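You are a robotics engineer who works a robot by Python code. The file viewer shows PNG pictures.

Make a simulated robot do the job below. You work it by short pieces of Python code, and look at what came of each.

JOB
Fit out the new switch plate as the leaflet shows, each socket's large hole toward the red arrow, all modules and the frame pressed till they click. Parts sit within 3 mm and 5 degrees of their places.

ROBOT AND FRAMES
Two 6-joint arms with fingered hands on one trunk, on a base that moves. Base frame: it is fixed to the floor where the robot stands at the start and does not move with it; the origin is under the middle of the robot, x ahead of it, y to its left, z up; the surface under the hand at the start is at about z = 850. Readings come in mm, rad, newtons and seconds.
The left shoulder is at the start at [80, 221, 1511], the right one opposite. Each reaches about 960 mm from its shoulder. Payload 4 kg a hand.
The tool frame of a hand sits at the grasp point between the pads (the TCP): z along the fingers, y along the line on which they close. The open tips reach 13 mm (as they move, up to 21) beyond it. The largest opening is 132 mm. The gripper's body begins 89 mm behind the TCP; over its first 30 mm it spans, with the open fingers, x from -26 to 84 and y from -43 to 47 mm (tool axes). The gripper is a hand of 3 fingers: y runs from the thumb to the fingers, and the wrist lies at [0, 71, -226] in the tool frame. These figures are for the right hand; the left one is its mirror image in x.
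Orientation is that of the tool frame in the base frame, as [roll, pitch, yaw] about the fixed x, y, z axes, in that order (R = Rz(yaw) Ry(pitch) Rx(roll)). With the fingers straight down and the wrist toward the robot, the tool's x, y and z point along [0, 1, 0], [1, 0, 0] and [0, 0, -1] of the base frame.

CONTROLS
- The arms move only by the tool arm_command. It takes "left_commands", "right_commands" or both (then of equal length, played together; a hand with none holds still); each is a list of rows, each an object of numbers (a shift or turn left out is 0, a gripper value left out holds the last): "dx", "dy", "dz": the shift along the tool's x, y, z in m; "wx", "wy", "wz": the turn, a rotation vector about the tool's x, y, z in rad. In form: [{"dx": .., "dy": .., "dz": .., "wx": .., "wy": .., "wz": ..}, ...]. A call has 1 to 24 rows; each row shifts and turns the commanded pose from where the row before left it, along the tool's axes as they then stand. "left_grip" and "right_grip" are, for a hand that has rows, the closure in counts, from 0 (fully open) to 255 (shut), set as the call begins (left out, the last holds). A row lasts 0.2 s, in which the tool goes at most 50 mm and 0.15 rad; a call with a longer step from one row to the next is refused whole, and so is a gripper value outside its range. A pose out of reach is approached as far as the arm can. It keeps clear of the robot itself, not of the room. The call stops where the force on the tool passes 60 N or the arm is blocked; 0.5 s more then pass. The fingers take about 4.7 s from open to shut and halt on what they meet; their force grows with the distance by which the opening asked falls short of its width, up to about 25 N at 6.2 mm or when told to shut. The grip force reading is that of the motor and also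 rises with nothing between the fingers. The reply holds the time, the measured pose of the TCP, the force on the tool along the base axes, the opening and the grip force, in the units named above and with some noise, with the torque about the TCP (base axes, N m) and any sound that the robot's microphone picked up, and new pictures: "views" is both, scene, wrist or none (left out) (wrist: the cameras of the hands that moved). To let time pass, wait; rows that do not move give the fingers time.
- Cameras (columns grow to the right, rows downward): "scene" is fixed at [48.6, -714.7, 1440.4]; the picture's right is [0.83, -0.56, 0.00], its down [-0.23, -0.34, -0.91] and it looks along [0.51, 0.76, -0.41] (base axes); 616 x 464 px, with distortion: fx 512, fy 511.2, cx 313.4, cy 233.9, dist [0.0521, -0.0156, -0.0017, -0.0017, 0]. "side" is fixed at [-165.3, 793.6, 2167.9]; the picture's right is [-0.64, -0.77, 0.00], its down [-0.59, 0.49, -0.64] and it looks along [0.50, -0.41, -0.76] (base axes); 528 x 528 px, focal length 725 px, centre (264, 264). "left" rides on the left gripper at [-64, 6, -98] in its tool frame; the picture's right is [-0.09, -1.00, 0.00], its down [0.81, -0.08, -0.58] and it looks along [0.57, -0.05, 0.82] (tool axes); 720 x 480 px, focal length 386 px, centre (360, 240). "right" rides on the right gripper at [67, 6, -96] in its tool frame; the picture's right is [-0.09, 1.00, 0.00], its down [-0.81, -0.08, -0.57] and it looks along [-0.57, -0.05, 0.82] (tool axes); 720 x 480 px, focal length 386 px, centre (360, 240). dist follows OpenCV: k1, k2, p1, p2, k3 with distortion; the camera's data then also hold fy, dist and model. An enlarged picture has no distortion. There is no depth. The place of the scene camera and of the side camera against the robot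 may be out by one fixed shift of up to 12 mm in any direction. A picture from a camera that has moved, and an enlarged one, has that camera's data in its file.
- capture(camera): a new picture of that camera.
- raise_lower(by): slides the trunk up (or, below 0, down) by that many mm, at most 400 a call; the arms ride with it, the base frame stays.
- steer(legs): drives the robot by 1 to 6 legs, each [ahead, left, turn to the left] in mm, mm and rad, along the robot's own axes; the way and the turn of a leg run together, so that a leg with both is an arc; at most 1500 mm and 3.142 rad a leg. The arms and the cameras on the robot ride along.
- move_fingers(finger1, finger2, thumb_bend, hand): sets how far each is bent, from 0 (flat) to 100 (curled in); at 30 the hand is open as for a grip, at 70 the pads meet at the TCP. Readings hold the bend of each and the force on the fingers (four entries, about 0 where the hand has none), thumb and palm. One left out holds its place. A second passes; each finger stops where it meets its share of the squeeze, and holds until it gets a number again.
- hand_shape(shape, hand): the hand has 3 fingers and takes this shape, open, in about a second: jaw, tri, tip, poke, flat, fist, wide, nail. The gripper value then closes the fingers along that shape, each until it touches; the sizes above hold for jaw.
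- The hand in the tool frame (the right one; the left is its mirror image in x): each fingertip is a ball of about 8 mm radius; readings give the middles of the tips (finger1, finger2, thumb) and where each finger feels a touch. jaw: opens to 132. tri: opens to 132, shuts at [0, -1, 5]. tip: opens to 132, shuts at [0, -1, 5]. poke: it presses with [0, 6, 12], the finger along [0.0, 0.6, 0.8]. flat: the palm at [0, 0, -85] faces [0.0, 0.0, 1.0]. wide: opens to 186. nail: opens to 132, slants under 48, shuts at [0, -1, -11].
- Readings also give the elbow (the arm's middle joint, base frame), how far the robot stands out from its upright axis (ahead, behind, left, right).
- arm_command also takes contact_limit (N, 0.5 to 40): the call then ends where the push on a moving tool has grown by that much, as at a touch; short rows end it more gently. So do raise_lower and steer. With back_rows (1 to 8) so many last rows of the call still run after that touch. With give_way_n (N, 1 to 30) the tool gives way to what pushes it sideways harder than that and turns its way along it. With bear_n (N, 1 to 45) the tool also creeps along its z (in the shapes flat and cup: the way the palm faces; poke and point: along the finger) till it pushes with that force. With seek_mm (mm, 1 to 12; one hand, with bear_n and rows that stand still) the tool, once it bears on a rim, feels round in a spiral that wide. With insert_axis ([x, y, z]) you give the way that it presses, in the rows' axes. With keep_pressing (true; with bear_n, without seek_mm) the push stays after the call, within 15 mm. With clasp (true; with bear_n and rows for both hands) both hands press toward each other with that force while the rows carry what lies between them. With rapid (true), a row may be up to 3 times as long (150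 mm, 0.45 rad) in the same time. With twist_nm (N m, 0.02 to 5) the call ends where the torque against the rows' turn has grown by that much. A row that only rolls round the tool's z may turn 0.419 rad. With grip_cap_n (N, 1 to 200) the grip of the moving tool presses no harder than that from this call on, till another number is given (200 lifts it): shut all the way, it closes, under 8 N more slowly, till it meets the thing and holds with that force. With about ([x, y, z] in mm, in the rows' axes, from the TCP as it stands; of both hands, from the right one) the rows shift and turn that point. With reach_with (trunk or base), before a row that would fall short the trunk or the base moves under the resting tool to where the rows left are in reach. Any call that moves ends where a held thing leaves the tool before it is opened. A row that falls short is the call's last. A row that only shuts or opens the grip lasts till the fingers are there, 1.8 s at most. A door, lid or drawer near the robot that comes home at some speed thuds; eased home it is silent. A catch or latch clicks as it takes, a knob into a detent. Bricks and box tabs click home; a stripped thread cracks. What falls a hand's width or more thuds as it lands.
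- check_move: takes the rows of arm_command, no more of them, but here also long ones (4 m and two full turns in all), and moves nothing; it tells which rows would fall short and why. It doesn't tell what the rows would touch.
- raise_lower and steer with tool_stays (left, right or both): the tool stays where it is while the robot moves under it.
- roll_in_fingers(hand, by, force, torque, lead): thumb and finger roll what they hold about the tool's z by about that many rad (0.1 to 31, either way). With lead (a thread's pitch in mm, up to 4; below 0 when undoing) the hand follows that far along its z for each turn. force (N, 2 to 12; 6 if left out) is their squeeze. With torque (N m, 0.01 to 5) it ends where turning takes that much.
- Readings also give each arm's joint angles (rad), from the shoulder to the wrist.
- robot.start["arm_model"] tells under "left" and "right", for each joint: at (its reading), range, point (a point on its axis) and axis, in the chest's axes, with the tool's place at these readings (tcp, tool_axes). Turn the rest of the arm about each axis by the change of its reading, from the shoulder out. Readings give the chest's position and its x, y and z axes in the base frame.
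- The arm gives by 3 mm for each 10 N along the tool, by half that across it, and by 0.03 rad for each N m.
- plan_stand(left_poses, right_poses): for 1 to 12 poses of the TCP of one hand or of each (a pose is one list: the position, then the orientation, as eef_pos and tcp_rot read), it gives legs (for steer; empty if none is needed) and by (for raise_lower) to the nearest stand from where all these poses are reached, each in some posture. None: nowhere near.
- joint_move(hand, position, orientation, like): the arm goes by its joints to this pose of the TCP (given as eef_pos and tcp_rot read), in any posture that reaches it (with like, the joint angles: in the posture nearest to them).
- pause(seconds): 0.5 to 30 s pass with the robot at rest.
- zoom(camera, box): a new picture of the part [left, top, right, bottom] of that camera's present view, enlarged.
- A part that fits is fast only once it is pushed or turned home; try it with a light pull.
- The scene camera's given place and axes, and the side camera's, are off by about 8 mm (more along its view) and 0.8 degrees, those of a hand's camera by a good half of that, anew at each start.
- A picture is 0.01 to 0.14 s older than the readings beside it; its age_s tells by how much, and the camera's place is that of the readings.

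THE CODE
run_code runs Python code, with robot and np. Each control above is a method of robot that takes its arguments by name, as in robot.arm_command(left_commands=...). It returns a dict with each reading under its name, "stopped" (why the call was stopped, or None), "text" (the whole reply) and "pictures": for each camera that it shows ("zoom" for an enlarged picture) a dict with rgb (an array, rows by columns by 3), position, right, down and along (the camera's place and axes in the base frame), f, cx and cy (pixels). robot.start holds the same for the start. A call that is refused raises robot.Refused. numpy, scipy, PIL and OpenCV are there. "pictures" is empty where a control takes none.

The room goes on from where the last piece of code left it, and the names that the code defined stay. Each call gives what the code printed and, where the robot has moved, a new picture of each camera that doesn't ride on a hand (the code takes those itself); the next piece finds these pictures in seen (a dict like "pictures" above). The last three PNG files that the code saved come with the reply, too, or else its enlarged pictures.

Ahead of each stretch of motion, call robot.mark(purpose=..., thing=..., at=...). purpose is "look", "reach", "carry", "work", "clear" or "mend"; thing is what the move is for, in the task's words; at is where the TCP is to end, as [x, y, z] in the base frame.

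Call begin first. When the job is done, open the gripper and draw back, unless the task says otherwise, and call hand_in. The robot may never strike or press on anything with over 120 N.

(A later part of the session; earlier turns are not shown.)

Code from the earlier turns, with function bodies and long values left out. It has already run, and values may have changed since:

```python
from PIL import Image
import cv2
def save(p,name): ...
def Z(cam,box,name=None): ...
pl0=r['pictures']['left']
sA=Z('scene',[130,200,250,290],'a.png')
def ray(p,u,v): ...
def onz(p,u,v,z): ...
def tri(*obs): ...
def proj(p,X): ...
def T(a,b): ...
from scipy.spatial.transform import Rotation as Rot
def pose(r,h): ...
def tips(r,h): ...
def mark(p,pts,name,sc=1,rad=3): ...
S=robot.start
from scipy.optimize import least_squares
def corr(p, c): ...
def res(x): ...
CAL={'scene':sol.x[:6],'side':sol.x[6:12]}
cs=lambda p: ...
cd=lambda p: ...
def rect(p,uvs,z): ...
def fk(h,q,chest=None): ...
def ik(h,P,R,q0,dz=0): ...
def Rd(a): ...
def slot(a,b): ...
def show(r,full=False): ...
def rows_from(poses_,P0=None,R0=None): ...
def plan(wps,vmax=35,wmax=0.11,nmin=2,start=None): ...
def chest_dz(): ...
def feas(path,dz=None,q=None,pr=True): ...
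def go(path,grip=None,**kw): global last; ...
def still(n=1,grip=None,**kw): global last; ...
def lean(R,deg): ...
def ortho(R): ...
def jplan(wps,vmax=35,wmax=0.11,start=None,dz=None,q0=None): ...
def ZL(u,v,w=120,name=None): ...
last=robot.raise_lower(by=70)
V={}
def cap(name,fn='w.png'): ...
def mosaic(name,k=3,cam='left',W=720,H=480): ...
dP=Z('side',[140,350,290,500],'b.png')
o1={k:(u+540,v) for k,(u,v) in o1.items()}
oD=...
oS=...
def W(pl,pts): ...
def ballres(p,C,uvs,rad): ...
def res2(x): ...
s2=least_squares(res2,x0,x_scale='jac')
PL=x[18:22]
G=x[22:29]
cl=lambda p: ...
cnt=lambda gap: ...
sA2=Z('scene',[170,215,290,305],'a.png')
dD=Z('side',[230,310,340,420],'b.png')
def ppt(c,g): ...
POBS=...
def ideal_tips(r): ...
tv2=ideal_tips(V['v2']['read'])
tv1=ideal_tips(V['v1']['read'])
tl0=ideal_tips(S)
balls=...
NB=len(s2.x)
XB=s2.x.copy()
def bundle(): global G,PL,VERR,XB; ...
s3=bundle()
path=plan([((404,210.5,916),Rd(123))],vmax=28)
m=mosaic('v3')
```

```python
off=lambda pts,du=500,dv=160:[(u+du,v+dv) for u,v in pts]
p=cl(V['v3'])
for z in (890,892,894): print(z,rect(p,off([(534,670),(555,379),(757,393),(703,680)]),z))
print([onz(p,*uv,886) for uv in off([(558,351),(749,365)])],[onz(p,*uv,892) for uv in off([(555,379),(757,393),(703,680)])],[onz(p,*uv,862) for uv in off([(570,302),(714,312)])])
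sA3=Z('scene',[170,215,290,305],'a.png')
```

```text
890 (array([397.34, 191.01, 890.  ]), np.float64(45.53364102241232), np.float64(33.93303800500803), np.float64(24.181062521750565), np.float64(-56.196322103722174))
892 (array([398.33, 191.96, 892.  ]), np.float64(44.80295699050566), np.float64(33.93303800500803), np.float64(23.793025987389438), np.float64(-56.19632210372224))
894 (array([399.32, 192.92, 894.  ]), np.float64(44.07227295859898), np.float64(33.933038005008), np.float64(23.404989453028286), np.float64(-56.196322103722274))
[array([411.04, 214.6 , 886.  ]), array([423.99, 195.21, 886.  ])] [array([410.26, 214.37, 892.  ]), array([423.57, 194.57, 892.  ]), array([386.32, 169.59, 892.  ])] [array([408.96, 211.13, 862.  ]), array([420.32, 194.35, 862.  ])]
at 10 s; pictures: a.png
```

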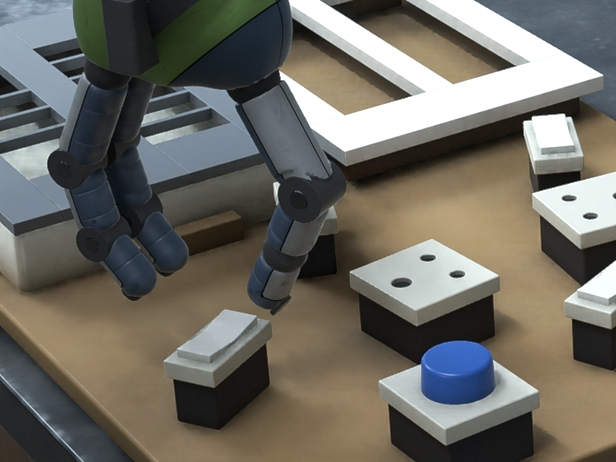

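```python
robot.mark(purpose='reach',thing='first switch module',at=[398.3,192,893.5])
go(plan([((398.3,192,912),Rd(123.9))],vmax=28))
m=mosaic('v4'); Image.fromarray(m['rgb'][160:960,500:1700]).save('a.png')
```

```text
t 11.3 P [398.2 190.7 912.8] hd 123.78 zax [2. 7.] F [1.1, -0.1, -0.6] gap 40.5 gf 0.1 chest 1580.8 stop None
   > left joints allow a turn about the tool's z of: [1.396, -0.698]
at 11 s; pictures: scene, side, a.png
```

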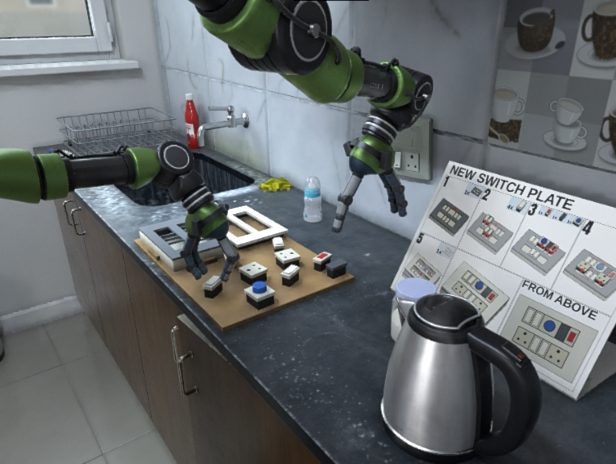

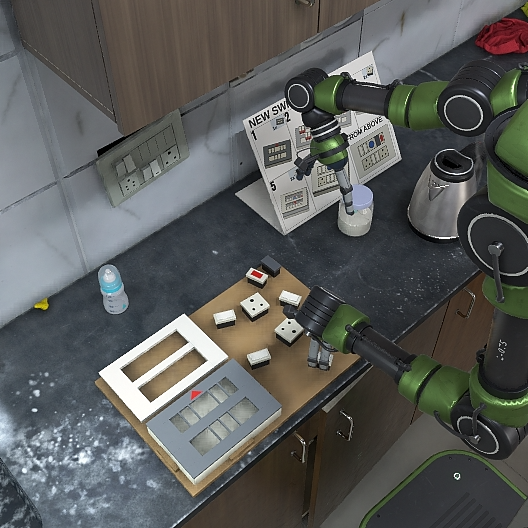

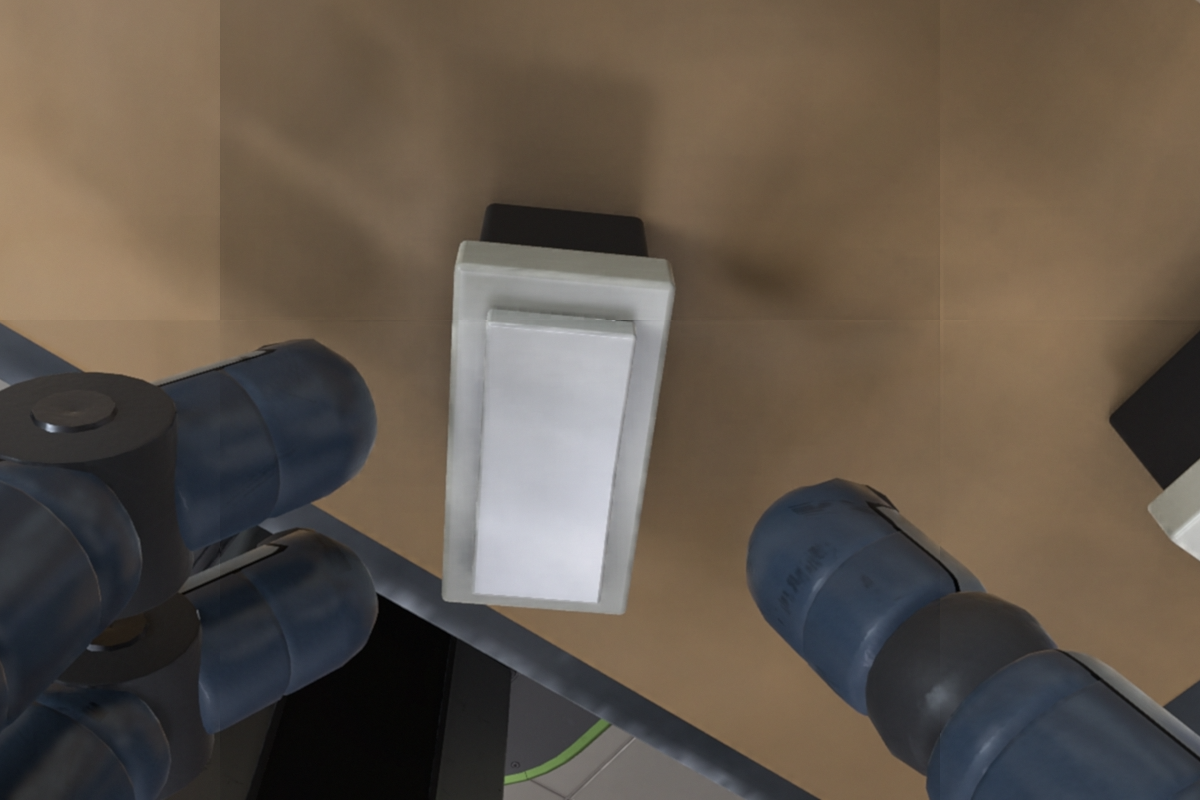

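```python
p=cl(V['v4']); rc=rect(p,off([(441,601),(453,266),(676,285),(626,615)]),892); print(rc)
LOG=[]
CMD=list(pose(last,'left')); CMD[0]=(CMD[0]+np.array([398.3,192,912]))/2; CMD[1]=Rot.from_matrix([CMD[1],Rd(123.9)]).mean().as_matrix()
def upd(P,R,k):
    Pm,Rm=pose(last,'left'); e=Rot.from_matrix(Rm@R.T).as_rotvec()
    print('   err',Pm-P,np.round(e*1000)); CMD[0]=P+k*(Pm-P); CMD[1]=Rot.from_rotvec(k*e).as_matrix()@R
def go(path,grip=None,k=.25,**kw):
    global last
    rows=rows_from(path,*CMD)
    if grip is not None: kw['left_grip']=int(grip)
    while rows:
        last=robot.arm_command(left_commands=rows[:24],**kw); LOG.append((rows[:24],kw,last)); rows=rows[24:]
        if last['stopped']: break
    show(last); upd(np.array(path[-1][0],float),path[-1][1],1 if (last['stopped'] or 'bear_n' in kw) else k); return last
def pl_(wps,**kw): return plan(wps,start=tuple(CMD),**kw)
if np.linalg.norm(rc[0][:2]-[398.3,192])<2:
    go(pl_([((rc[0][0],rc[0][1],893.7),Rd(rc[2]+90))],vmax=15),grip=cnt(34))
    still(1,grip=255,grip_cap_n=12); show(last,True)
    m=mosaic('v5'); Image.fromarray(m['rgb'][160:960,500:1700]).save('a.png')
    Z('scene',[170,215,290,305],'b.png')
```

```text
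(array([399.04, 191.5 , 892.  ]), np.float64(44.13307097569407), np.float64(33.954690933439146), np.float64(23.57807681631256), np.float64(-55.88874376942116))
t 12.5 P [398.6 191.4 894.1] hd 123.78 zax [4. 5.] F [0.3, -0.2, 0.3] gap 33.0 gf 0.1 chest 1580.8 stop None
   > left joints allow a turn about the tool's z of: [1.571, -0.698]
   err [-0.44 -0.1   0.4 ] [ 5. -4. -3.]
t 13.8 P [398.2 191.5 893.9] hd 123.78 zax [4. 5.] F [0.6, 0.7, 0.1] gap 20.7 gf 12.1 chest 1580.8 stop None
   > left joints allow a turn about the tool's z of: [1.571, -0.698]
t 13.8 P [398.2 191.5 893.9] hd 123.78 zax [4. 5.] F [0.6, 0.7, 0.1] gap 20.7 gf 12.1 chest 1580.8 stop None
time_s: 13.8
left_eef_pos: [398.2, 191.5, 893.9]
left_tcp_rot: [3.139, 0.006, -2.552]
left_ft_force: [0.6, 0.7, 0.1]
left_mean force: [-0.12, -0.04, 0.14]
left_torque: [0.0, -0.01, -0.02]
left_finger_gap: 20.7
left_grip_force: 12.1
left_shape: jaw
left_bend: [63.0, 63.0, 64.0]
left_finger forces: [5.7, 5.8, 0.0, 0.0, 11.5, 0.0]
left_fingertips: [[-11.9, 19.4, 4.7], [12.4, 19.4, 4.2], [-0.6, -16.7, 2.9]]
left_touch: [[-12.3, 12.9, 5.1], [11.7, 12.7, 4.6], [0.1, -10.3, 3.1]]
left_joint angles: [0.099, -0.25, 0.0, 1.676, 0.668, -1.143, 1.861]
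left_elbow: [23.5, 215.2, 1209.7]
right_eef_pos: [635.7, -24.8, 1057.1]
right_tcp_rot: [-3.137, 0.001, 1.57]
right_ft_force: [-0.3, -0.5, 0.3]
right_mean force: [0.02, 0.09, -0.14]
right_torque: [0.0, 0.01, 0.02]
right_finger_gap: 131.9
right_grip_force: 0.1
right_shape: jaw
right_bend: [30.0, 30.0, 30.0]
right_finger forces: [0.1, 0.0, 0.0, 0.0, 0.0, 0.1]
right_fingertips: [[12.3, 73.7, 5.5], [-12.3, 73.6, 5.0], [-0.8, -75.0, 4.7]]
right_joint angles: [-0.304, 0.953, 0.0, 0.4, 0.215, -2.019, 0.33]
right_elbow: [393.4, -124.0, 1395.7]
left joints allow a turn about the tool's z of: [1.571, -0.698]
trunk travel left (down, up): [-833.0, 7.0]
robot x, y, heading: [-0.3, -1.4, -0.0]
stands out: [770.0, 290.0, 313.0, 310.0]
chest position: [3.2, 0.7, 1580.8]
chest axes: [[1.0, 0.0, -0.0025], [0.0, 1.0, -0.0006], [0.0025, 0.0006, 1.0]]
at 14 s; pictures: scene, side, a.png, b.png
```

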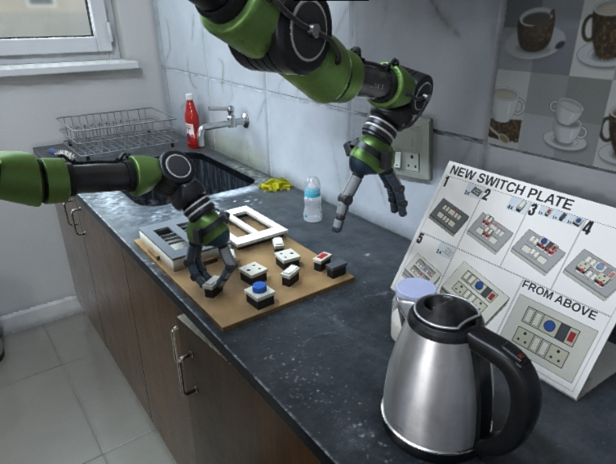

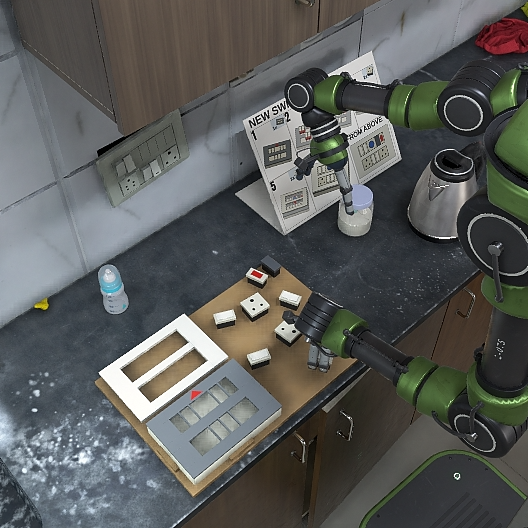

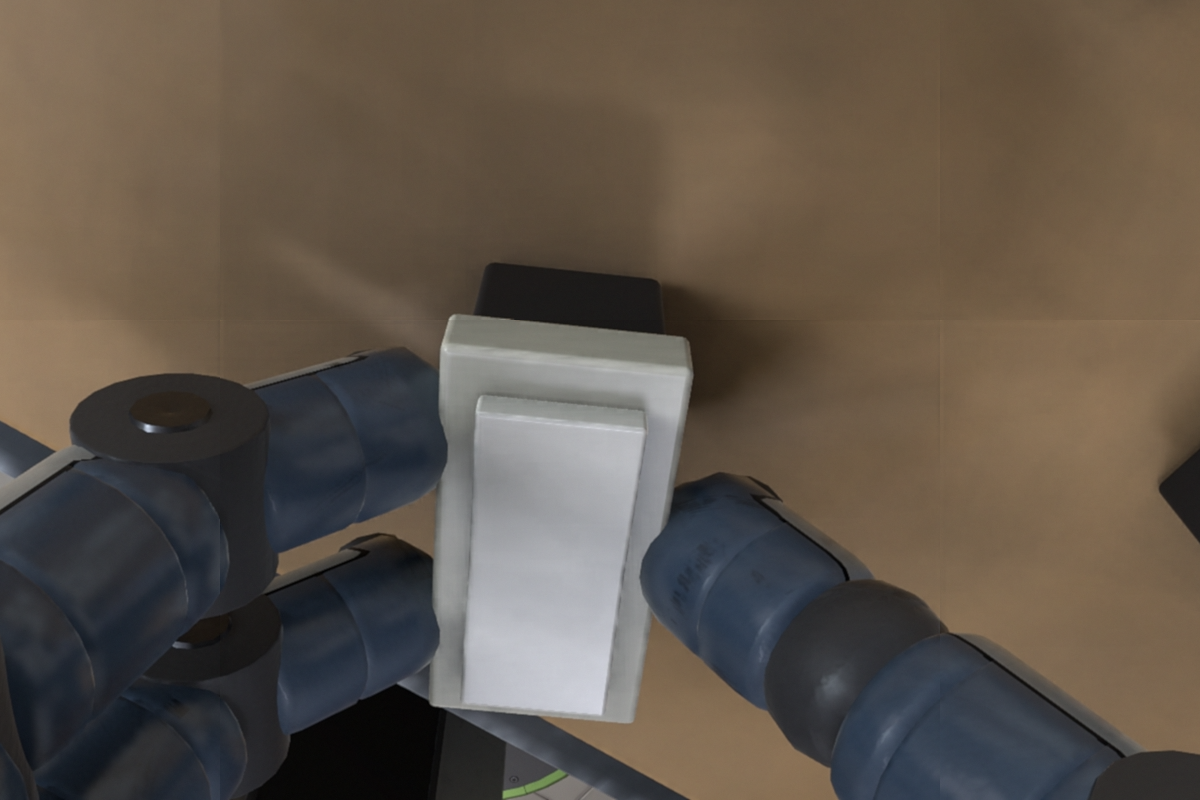

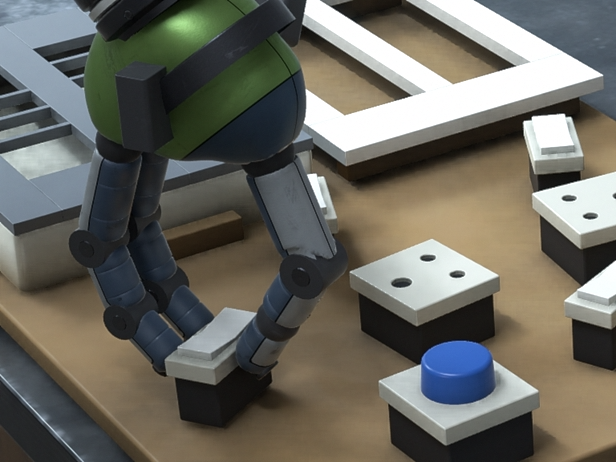

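```python
from scipy.ndimage import map_coordinates, gaussian_filter
def prep(m):
    if 'g' not in m: m['g']=gaussian_filter(np.log(m['rgb'].astype(np.float32)+12),(1.,1.,0))
    return m['g']
def edge_pts(p,g,A,B,n=12,k=8,thr=0.02):
    a,b=proj(p,np.array([A,B])); d=(b-a)/np.linalg.norm(b-a); nr=np.array([-d[1],d[0]]); out=[]
    s=np.arange(-k,k+.01,.25)
    for t in np.linspace(0,1,n):
        c=a+(b-a)*t
        if not(k+3<c[0]<g.shape[1]-k-3 and k+3<c[1]<min(g.shape[0],960)-k-3): continue
        pr=0
        for e in (-2,0,2):
            q=c+e*d+s[:,None]*nr-0.5
            pr=pr+np.stack([map_coordinates(g[...,ch],[q[:,1],q[:,0]],order=1) for ch in range(3)],1)/3
        gr=np.linalg.norm(pr[8:]-pr[:-8],axis=1)/2; i=np.argmax(gr)
        if gr[i]>thr and 0<i<len(gr)-1: out.append(c+s[i+4]*nr)
    return np.array(out).reshape(-1,2)
def line_res(p,A,B,pts):
    a,b=proj(p,np.array([A,B])); d=(b-a)/np.linalg.norm(b-a); return (pts-a)@np.array([-d[1],d[0]])
def mod_edges(D,held=False):
    l,w,t,bl,bw,H=D; l/=2;w/=2;bl/=2;bw/=2
    E=[((-l,w-2,0),(-l,-w+2,0)),((l,w-3,-t),(l,-w+3,-t)),((bl,bw-2,-H),(bl,-bw+2,-H)),
       ((l,w,-1),(l,w,-t+1)),((l,-w,-1),(l,-w,-t+1)),((bl,bw,-H+3),(bl,bw,-H+13)),((bl,-bw,-H+3),(bl,-bw,-H+13))]
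    if held: E+=[((l-1,w,0),(l-4,w,0)),((4,w,0),(-4,w,0)),((-l+5,w,0),(-l+1,w,0)),((l-1,-w,0),(8,-w,0)),((-9,-w,0),(-l+1,-w,0))]
    else: E+=[((l-1,w,0),(-l+1,w,0)),((l-1,-w,0),(-l+1,-w,0))]
    return np.array(E,float)
def mod_corners(D):
    l,w,t,bl,bw,H=D; l/=2;w/=2;bl/=2;bw/=2
    return np.array([(-l,w,0),(l,w,0),(l,-w,0),(-l,-w,0),(bl,bw,-H),(bl,-bw,-H)])
def xf(x,pts): return np.asarray(pts)@Rot.from_euler('xyz',x[3:6],degrees=True).as_matrix().T+x[:3]
def draw(m,p,segs,pts,name,box=(500,160,1700,960)):
    im=m['rgb'].copy()
    for A,B in segs:
        a,b=proj(p,np.array([A,B]))-.5; cv2.line(im,tuple(np.int32(a*16)),tuple(np.int32(b*16)),(255,0,255),1,cv2.LINE_AA,4)
    for P_ in pts:
        for q in P_: cv2.circle(im,tuple(np.int32((q-.5)*16)),32,(0,255,0),-1,cv2.LINE_AA,4)
    Image.fromarray(im[box[1]:box[3],box[0]:box[2]]).save(name)
D1=np.array([44.5,23.7,6,39.3,20.2,30])
# size from the two upright views
xs={'v3':np.array([398.3,192,892,0,0,33.9]),'v4':np.array([399,191.5,892,0,0,33.9])}
for it in range(2):
    EP={n:[edge_pts(cl(V[n]),prep(V[n]),*xf(xs[n],e)) for e in mod_edges(D1)] for n in xs}
    def f(z):
        o=[]
        for i,n in enumerate(xs):
            x=np.r_[z[6+4*i:9+4*i],0,0,z[9+4*i]]
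            for e,pts in zip(mod_edges(z[:6]),EP[n]): o+=list(line_res(cl(V[n]),*xf(x,e),pts))
            o+=[(x[2]-892)/.3]
        return np.array(o+[(z[5]-30)/.2,(z[2]-6)/.2])
    s=least_squares(f,np.r_[D1,xs['v3'][[0,1,2,5]],xs['v4'][[0,1,2,5]]],loss='soft_l1'); z=s.x; D1=z[:6]
    for i,n in enumerate(xs): xs[n]=np.r_[z[6+4*i:9+4*i],0,0,z[9+4*i]]
print(z,s.cost,len(s.fun))
def fit_mod(m,x0,D,held=True,upright=False,ks=(10,5,4),name='a.png',uv=None,box=(500,160,1700,960)):
    p=cl(m); g=prep(m); x=np.array(x0,float)
    if uv is not None:
        x=least_squares(lambda x:(proj(p,xf(x,mod_corners(D)[:len(uv)]))-np.array(uv)).ravel(),x).x
    E=mod_edges(D,held)
    for k in ks:
        EP=[edge_pts(p,g,*xf(x,e),k=k,n=int(np.clip(np.linalg.norm(e[1]-e[0]),4,16))) for e in E]
        def f(y):
            o=np.concatenate([line_res(p,*xf(y,e),q) for e,q in zip(E,EP)])
            return np.r_[o,y[3]*30,y[4]*30,(y[2]-x0[2])*3] if upright else o
        s=least_squares(f,x,loss='soft_l1',f_scale=1. if not upright else 2); x=s.x
    if name: draw(m,p,[xf(x,e) for e in E],EP,name,box)
    print('fit',x,'med res %.2f'%np.median(abs(s.fun)),len(s.fun))
    return x
x5=fit_mod(V['v5'],xs['v4'],D1,uv=off([(428,706),(440,347),(694,371),(634,724),(487,262),(660,279)]))
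def inhand(x,r=None):
    P,R=pose(r or last,'left'); return R.T@(x[:3]-P), R.T@Rot.from_euler('xyz',x[3:6],degrees=True).as_matrix()
ih=inhand(x5); print(ih)
```

```text
[ 44.06  23.59   8.87  39.42  20.01  29.75 398.26 191.9  892.29  33.81 398.62 191.17 891.39  33.78] 56.88037104180998 220
fit [398.8  191.25 893.05  -1.37   0.11  33.74] med res 0.26 120
(array([-0.36, -0.54,  0.85]), array([[-1.  , -0.  , -0.01],
       [-0.  ,  1.  ,  0.03],
       [ 0.01,  0.03, -1.  ]]))
at 14 s; pictures: a.png
```

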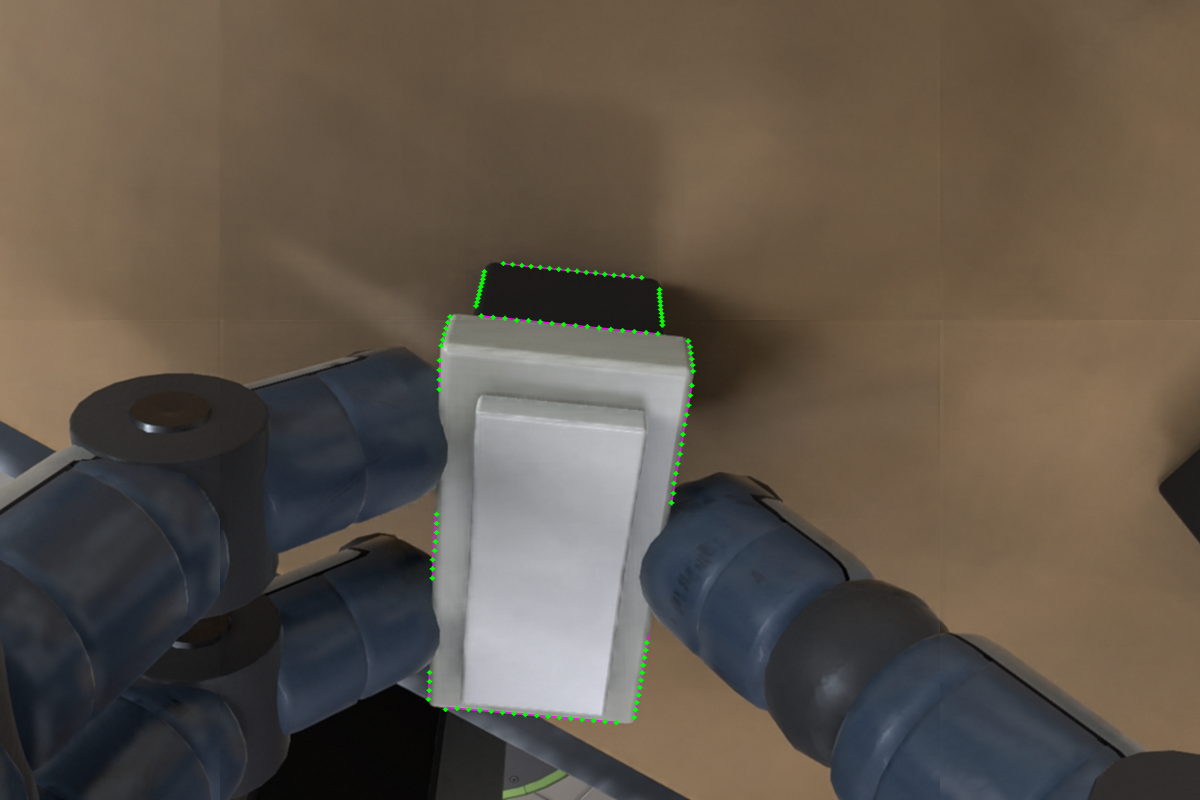

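```python
def slotc(row,b,pl=None): return W(PL if pl is None else pl,[[row*G[0],b*G[2],0]])[0]
tg=slotc(1,1.5); print(tg)
robot.mark(purpose='carry',thing='first switch module',at=[float(tg[0]),float(tg[1]),915])
P=CMD[0]
path=pl_([(P+[0,2,20],CMD[1]),(P+[12,60,50],Rd(117)),((tg[0]-5,tg[1]-30,946),Rd(95)),((tg[0]-.4,tg[1],935),Rd(PL[3]+90))],vmax=30)
print(len(path),feas(path,pr=False))
go(path); print(last['left_touch'])
m=mosaic('v6'); Image.fromarray(m['rgb'][0:960,400:2160]).save('a.png')
```

```text
[460.97 483.27 897.75]
13 (np.float64(1.7750417338724847e-11), array([ 0.72,  0.36,  0.  ,  1.07,  0.55, -1.87,  0.94]))
t 17.0 P [460.  484.6 934.2] hd 92.73 zax [ 3. -2.] F [-0.8, 0.2, -0.4] gap 20.1 gf 12.3 chest 1580.1 stop None
   > left joints allow a turn about the tool's z of: [0.349, -1.92]
   err [-0.57  1.33 -0.8 ] [-2. -3.  5.]
[[-11.4, 11.9, 4.1], [12.1, 11.5, 5.3], [-0.2, -11.0, 3.8]]
at 17 s; pictures: scene, side, a.png
```

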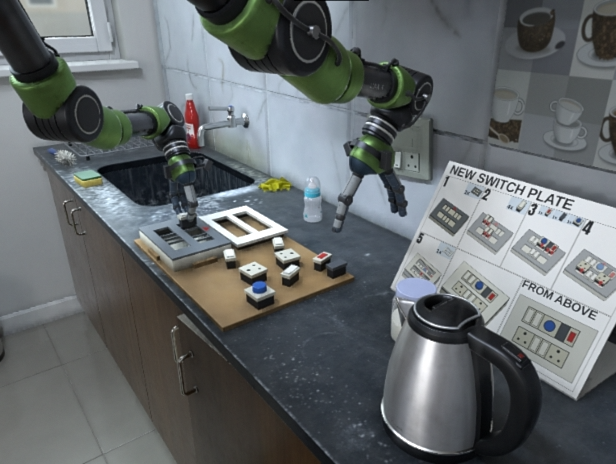

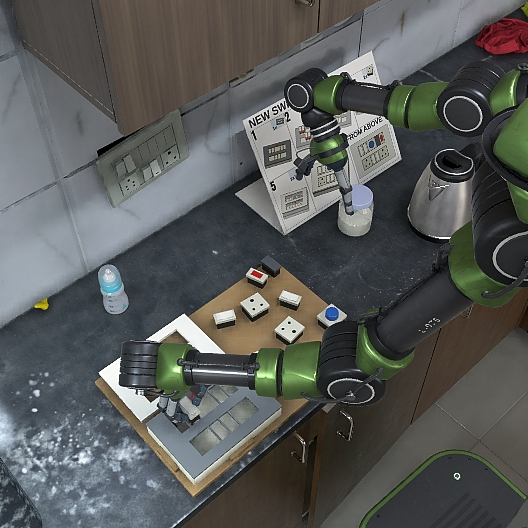

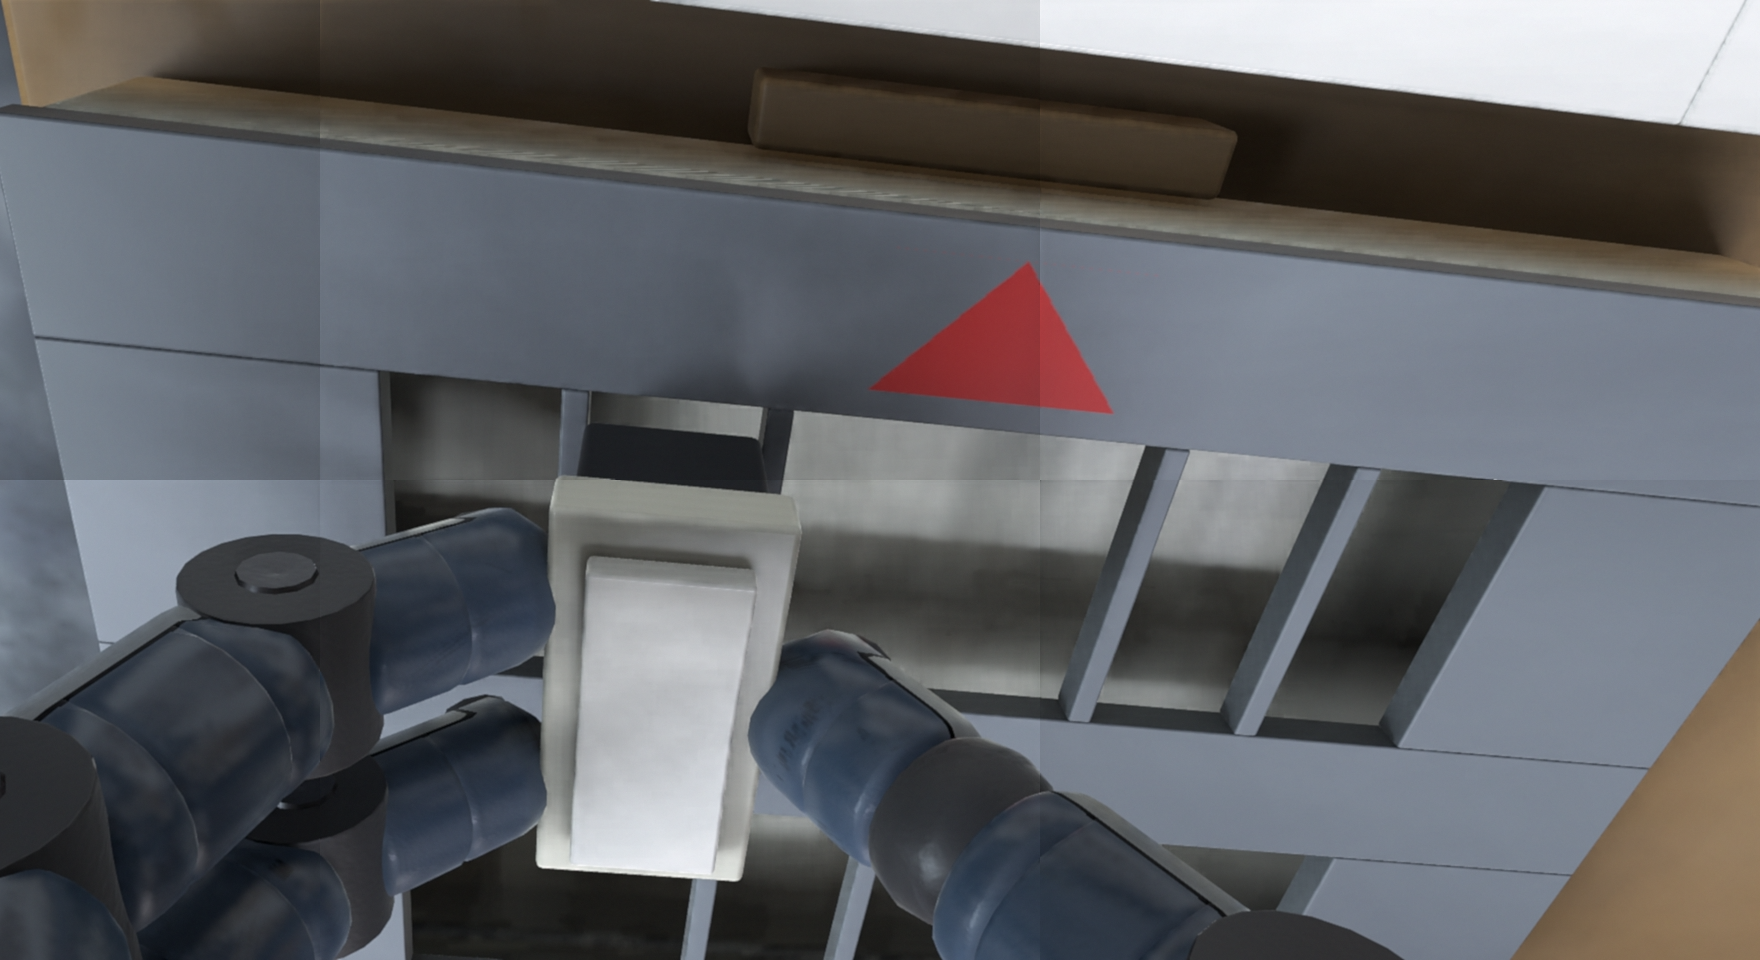

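```python
ob={(1,1,3,0):(378,370),(1,1,2,1):(562,389),(1,1,2,-1):(588,391),(1,1,1,-1):(795,410),(1,1,-1,1):(1165,448),(1,1,-1,-1):(1190,450),(1,1,-2,1):(1358,467),(1,1,-2,-1):(1382,470),(1,1,-3,0):(1548,486),(1,-1,-1,1):(1068,720),(1,-1,-1,-1):(1089,722),(1,-1,-2,1):(1234,734),(1,-1,-2,-1):(1255,736),(1,-1,-3,0):(1397,747),('e',1,1,1):(34,337),('e',1,-1,1):(98,642),('e',1,-1,-1):(1650,768),('e',-1,1,-1):(1573,876),(-1,1,-3,0):(1335,858)}
POBS['v6']={k:(u+400,v) for k,(u,v) in ob.items()}
s3=bundle()
def fit_plate_pts(n):
    p=cl(V[n]); ob=POBS[n]
    s=least_squares(lambda x:(proj(p,xf(x,[ppt(q,G) for q in ob]))-np.array(list(ob.values()))).ravel(),np.r_[PL[:3],0,0,PL[3]]); print('plate',s.x,s.fun.std()); return s.x
xp=fit_plate_pts('v6')
def from_ih(ih,r=None):
    P,R=pose(r or last,'left'); return np.r_[P+R@ih[0],Rot.from_matrix(R@ih[1]).as_euler('xyz',degrees=True)]
xm=fit_mod(V['v6'],from_ih(ih),D1); print(inhand(xm))
print('bottom',xf(xm,[0,0,-30]),'top',xm[:3],'slot',xf(xp,[G[0],1.5*G[2],0]))
for n in ('v3','v4'): fit_mod(V[n],xs[n],D1,held=False,name=None)
```

```text
cost 69.35368176361405 359
scene [-1.01  9.76  9.5 ] [ 0.15 -0.08  0.48] [1.89 1.72 1.93] [0.09 0.09 0.06]
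side [-0.83  6.89  1.63] [ 0.08 -0.4   0.47] [4.59 4.37 2.14] [0.16 0.17 0.09]
left [ 1.65 -3.88 -2.13] [ 0.02  0.56 -0.11] [0.26 0.32 0.45] [0.1  0.08 0.08]
[431.2  444.9  897.88   2.55] [0.32 0.29 0.43 0.08] [ 30.88  40.46  24.38   3.12  71.73  74.21 110.37] 8.462306012530137
v1 [ 0.3  -0.06  0.63] [-0.02  0.07 -0.04]
v2 [-0.12  0.43  0.11] [-0.07  0.01 -0.08]
v6 [-0.24 -0.37 -0.73] [ 0.11 -0.05  0.03]
plate [430.29 444.36 897.67  -0.04   0.14   2.62] 0.6075733759463987
fit [459.27 483.12 932.7   -1.08   2.54   3.24] med res 0.35 79
(array([ 0.8 , -1.44,  1.5 ]), array([[-1.  ,  0.01, -0.05],
       [ 0.01,  1.  ,  0.02],
       [ 0.05,  0.02, -1.  ]]))
bottom [457.98 482.49 902.74] top [459.27 483.12 932.7 ] slot [459.47 482.3  897.57]
fit [398.32 191.96 892.41  -0.3   -0.11  33.99] med res 0.28 112
fit [398.68 191.22 891.45  -0.04   0.11  33.87] med res 0.22 109
at 17 s; pictures: a.png
```

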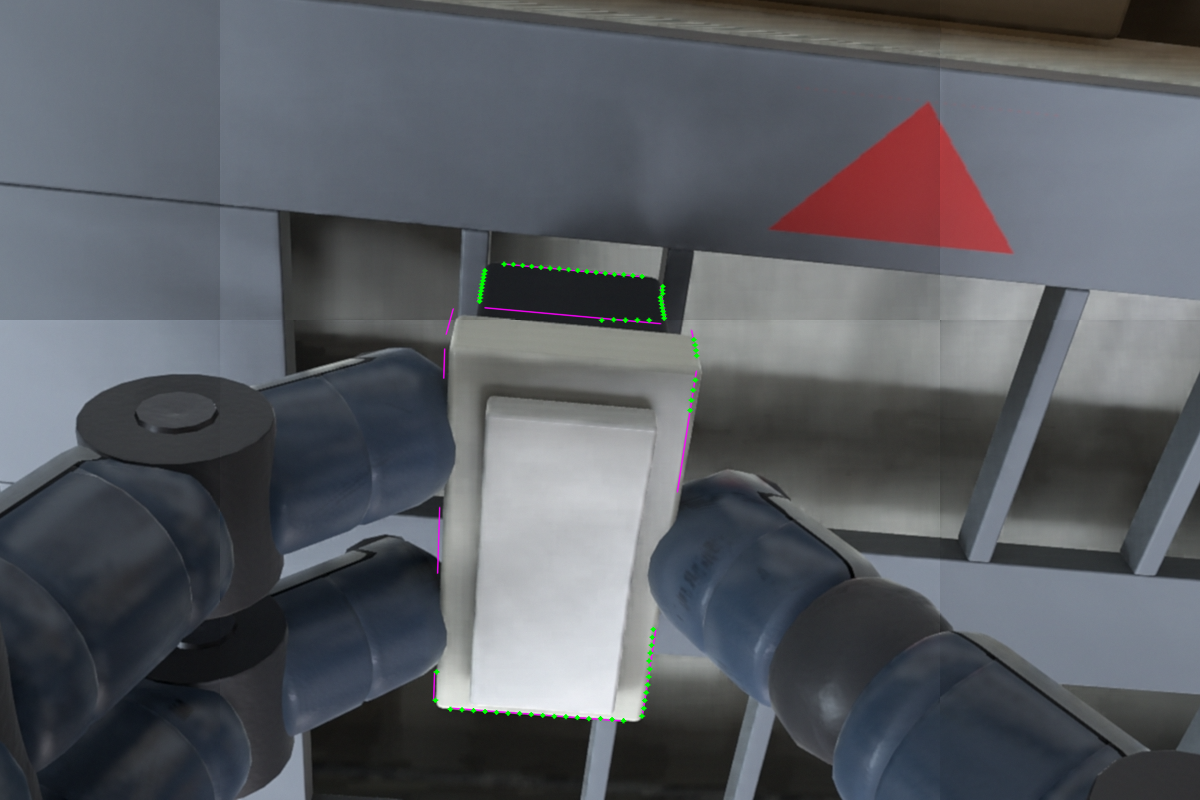

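```python
def prep(m,force=False):
    if 'g' not in m or force:
        g=np.log(m['rgb'].astype(np.float32)+12)
        # remove steps at the seams locally
        d=gaussian_filter(g[480]-g[479],(3,0)); w=np.clip(1-np.arange(60)/60,0,1)[:,None,None]*.5
        from scipy.ndimage import median_filter
        d=median_filter(g[480]-g[479],size=(61,1))
        g[480:540]-=w*d; g[420:480]+=w[::-1]*d
        for c in (720,1440):
            d=median_filter(g[:,c]-g[:,c-1],size=(61,1))[:,None,:]; w2=w.reshape(1,60,1)
            g[:,c:c+60]-=w2*d; g[:,c-60:c]+=w2[:,::-1]*d
        m['g']=gaussian_filter(g,(1.,1.,0))
    return m['g']
prep(V['v6'],True)
xm=fit_mod(V['v6'],from_ih(ih),D1,ks=(16,10,5,4)); print(inhand(xm))
print('bottom',xf(xm,[0,0,-30]),'top',xm[:3],'slot',xf(xp,[G[0],1.5*G[2],0]))
```

```text
fit [458.3  482.75 932.53   0.11   0.2    2.79] med res 0.24 115
(array([ 1.79, -1.76,  1.67]), array([[-1.  ,  0.  , -0.01],
       [ 0.  ,  1.  , -0.  ],
       [ 0.01, -0.  , -1.  ]]))
bottom [458.19 482.81 902.53] top [458.3  482.75 932.53] slot [459.47 482.3  897.57]
at 17 s; pictures: a.png
```

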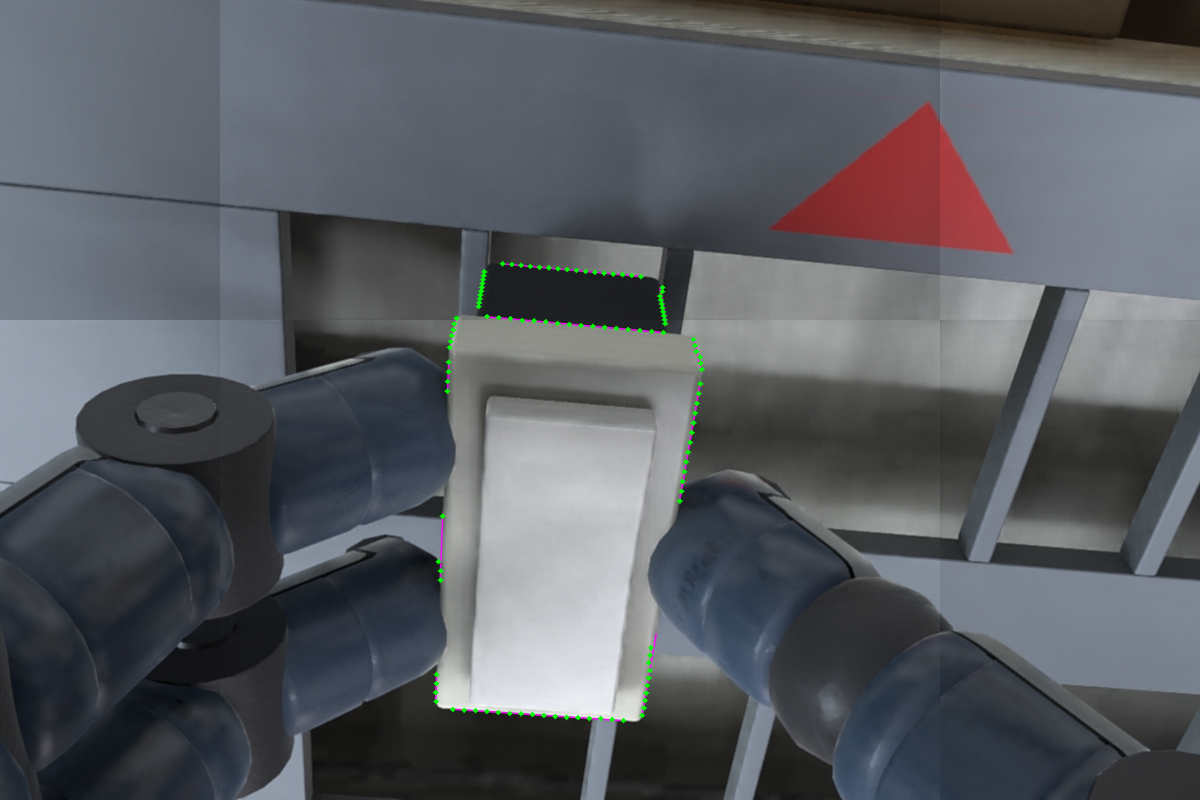

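```python
def camT(p): return np.array(p['position']),ortho(np.c_[p['right'],p['down'],p['along']])
P,R=pose(S,'left'); c,C=camT(pl0); MT=(R.T@(c-P),R.T@C); print(MT)
for n in V:
    P,R=pose(V[n]['read'],'left'); c,C=camT(V[n]); print(n,R.T@(c-P),np.round(Rot.from_matrix(MT[1].T@R.T@C).as_rotvec()*1000,1),V[n]['sd'])
print(np.array(V['v6']['right']).tolist())
for i in range(3):
    p=robot.capture(camera='left')['pictures']['left']; print(p['position'],p['along'].tolist())
```

```text
(array([-63.39,   6.54, -97.6 ]), array([[-0.09,  0.81,  0.57],
       [-1.  , -0.07, -0.06],
       [-0.  , -0.58,  0.82]]))
v1 [-63.47   6.69 -97.52] [ 1.3 -3.6 -2.2] [0. 0. 0.]
v2 [-65.22   6.4  -97.82] [ 2.1 -4.  -1.1] [0. 0. 0.]
v3 [-62.59   4.87 -98.42] [ 4.6 -3.6 -2.2] [0. 0. 0.]
v4 [-64.08   5.61 -96.69] [ 1.9 -0.2 -1.3] [0. 0. 0.]
v5 [-64.8    5.06 -97.9 ] [-0.2 -2.1 -2. ] [0. 0. 0.]
v6 [-62.39   4.5  -97.13] [ 1.4 -3.3 -3. ] [0. 0. 0.]
[0.1411, -0.9900000000000001, 0.002]
[ 521.8  492.3 1031.5] [-0.5676, -0.0826, -0.8191]
[ 521.8  492.3 1031.5] [-0.5676, -0.0826, -0.8191]
[ 521.8  492.3 1031.5] [-0.5676, -0.0826, -0.8191]
at 17 s; pictures: none, as the robot has not moved
```

```python
d=xf(xp,[G[0],1.5*G[2],0])-xf(xm,[0,0,-30]); print(d)
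P=CMD[0].copy(); R=CMD[1]
go([(P+[d[0],d[1],-2],R),(P+[d[0],d[1],-4.5],R),(P+[d[0],d[1],-7],R),(P+[d[0],d[1],-11],R),(P+[d[0],d[1],-15],R),(P+[d[0],d[1],-19],R),(P+[d[0],d[1],-22],R)],contact_limit=3)
m=mosaic('v7'); Image.fromarray(m['rgb'][0:960,400:2160]).save('a.png')
Z('scene',[150,200,230,260],'b.png')
```

```text
[ 1.28 -0.5  -4.96]
t 18.8 P [460.2 483.3 913.3] hd 92.73 zax [ 1. -3.] F [-1.1, 0.7, 0.5] gap 20.2 gf 12.5 chest 1580.1 stop None
   > left joints allow a turn about the tool's z of: [4.014, -1.92]
   err [-1.51  0.2   0.5 ] [-2. -0.  4.]
at 19 s; pictures: scene, side, a.png, b.png
```

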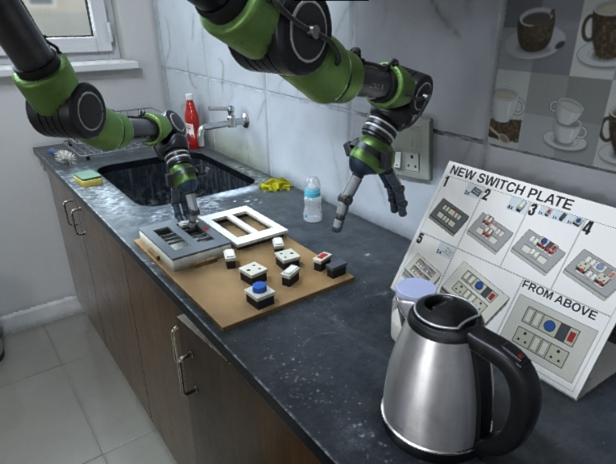

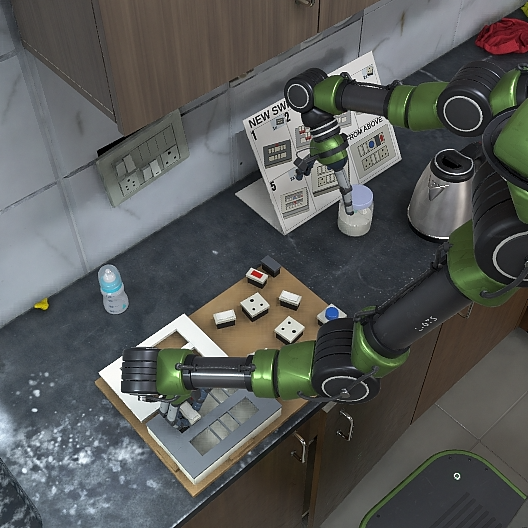

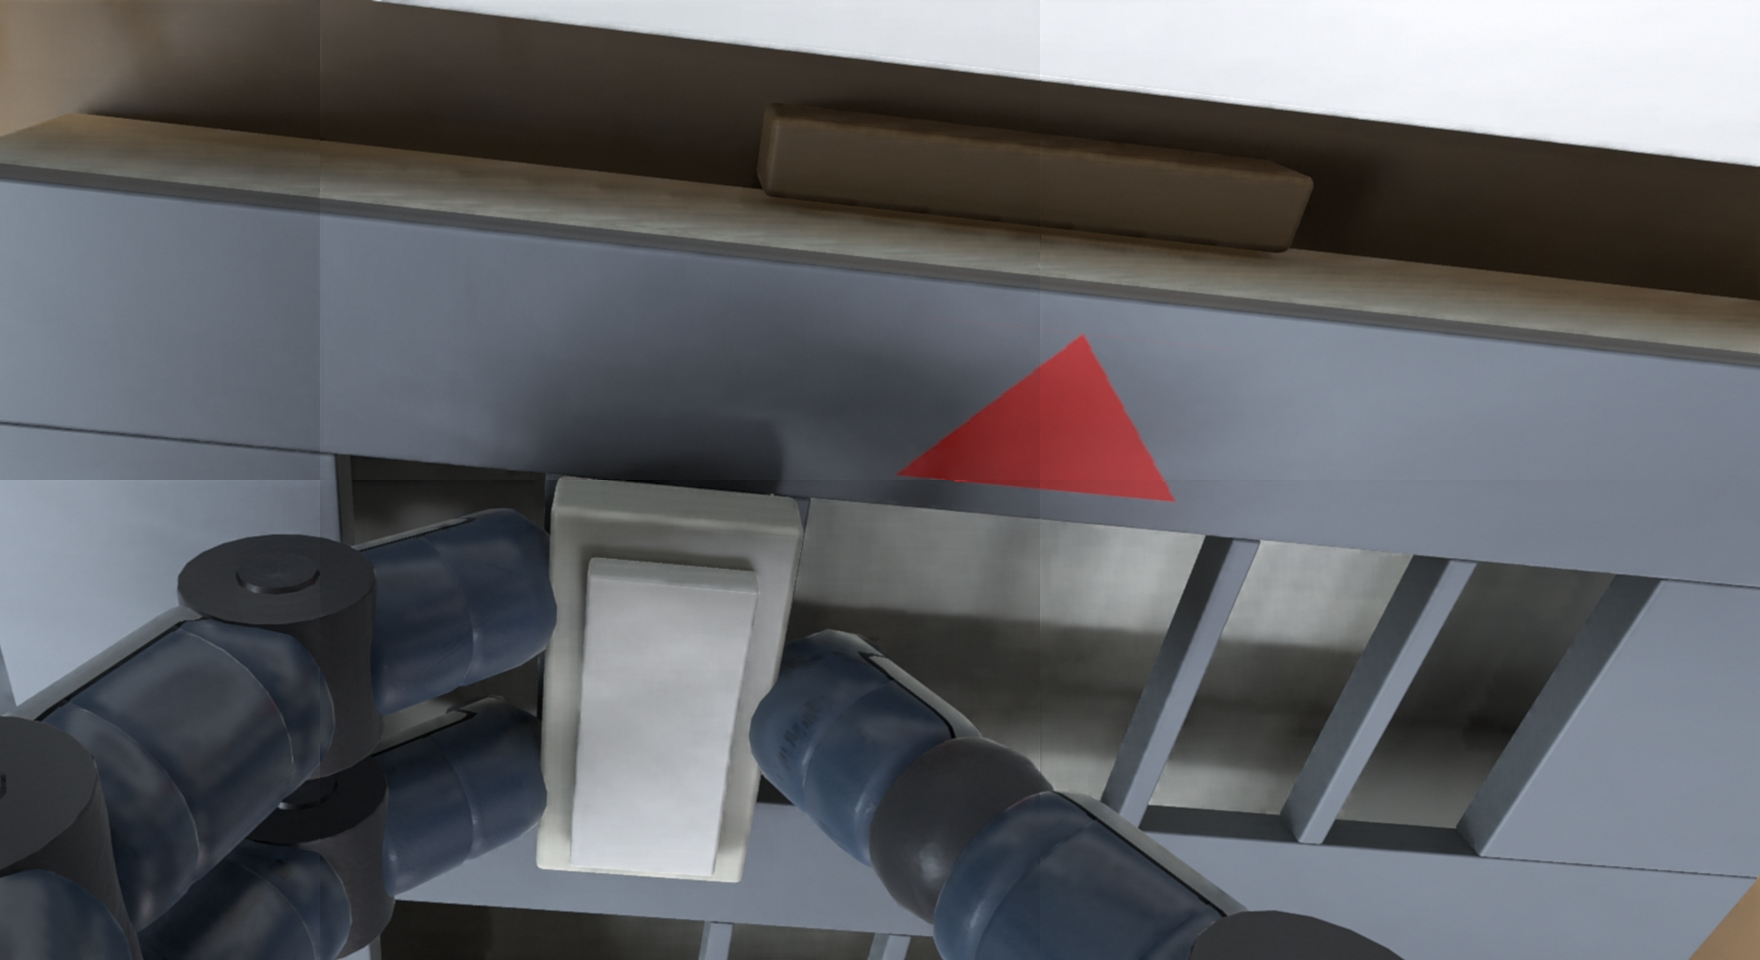

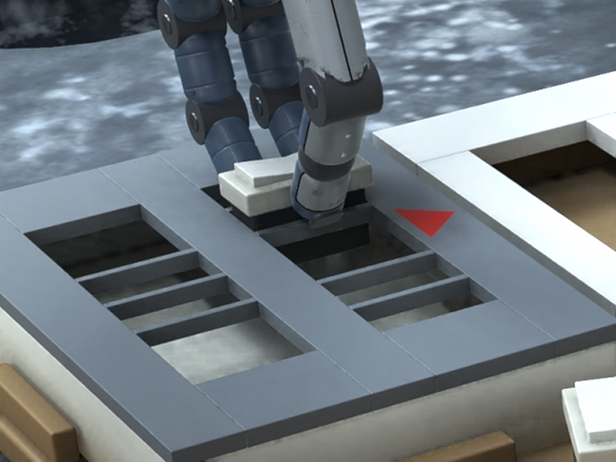

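```python
P=CMD[0].copy(); R=CMD[1]
robot.mark(purpose='work',thing='first switch module (press till it clicks)',at=[float(P[0]),float(P[1]),921])
go([(P,R),(P,R),(P+[0,0,5],R),(P+[0,0,12],R),(P+[0,0,17],R)],grip=cnt(29))
m=mosaic('v8'); Image.fromarray(m['rgb'][160:960,500:1700]).save('a.png')
z1=Z('scene',[150,200,230,260],'b.png')
```

```text
t 20.8 P [459.9 484.6 928.4] hd 92.73 zax [ 3. -2.] F [0.6, 0.1, 1.4] gap 28.8 gf 0.1 chest 1580.1 stop None
   > left joints allow a turn about the tool's z of: [0.524, -1.92]
   err [-1.43  1.45 -1.52] [-1. -2.  3.]
at 21 s; pictures: scene, side, a.png, b.png
```

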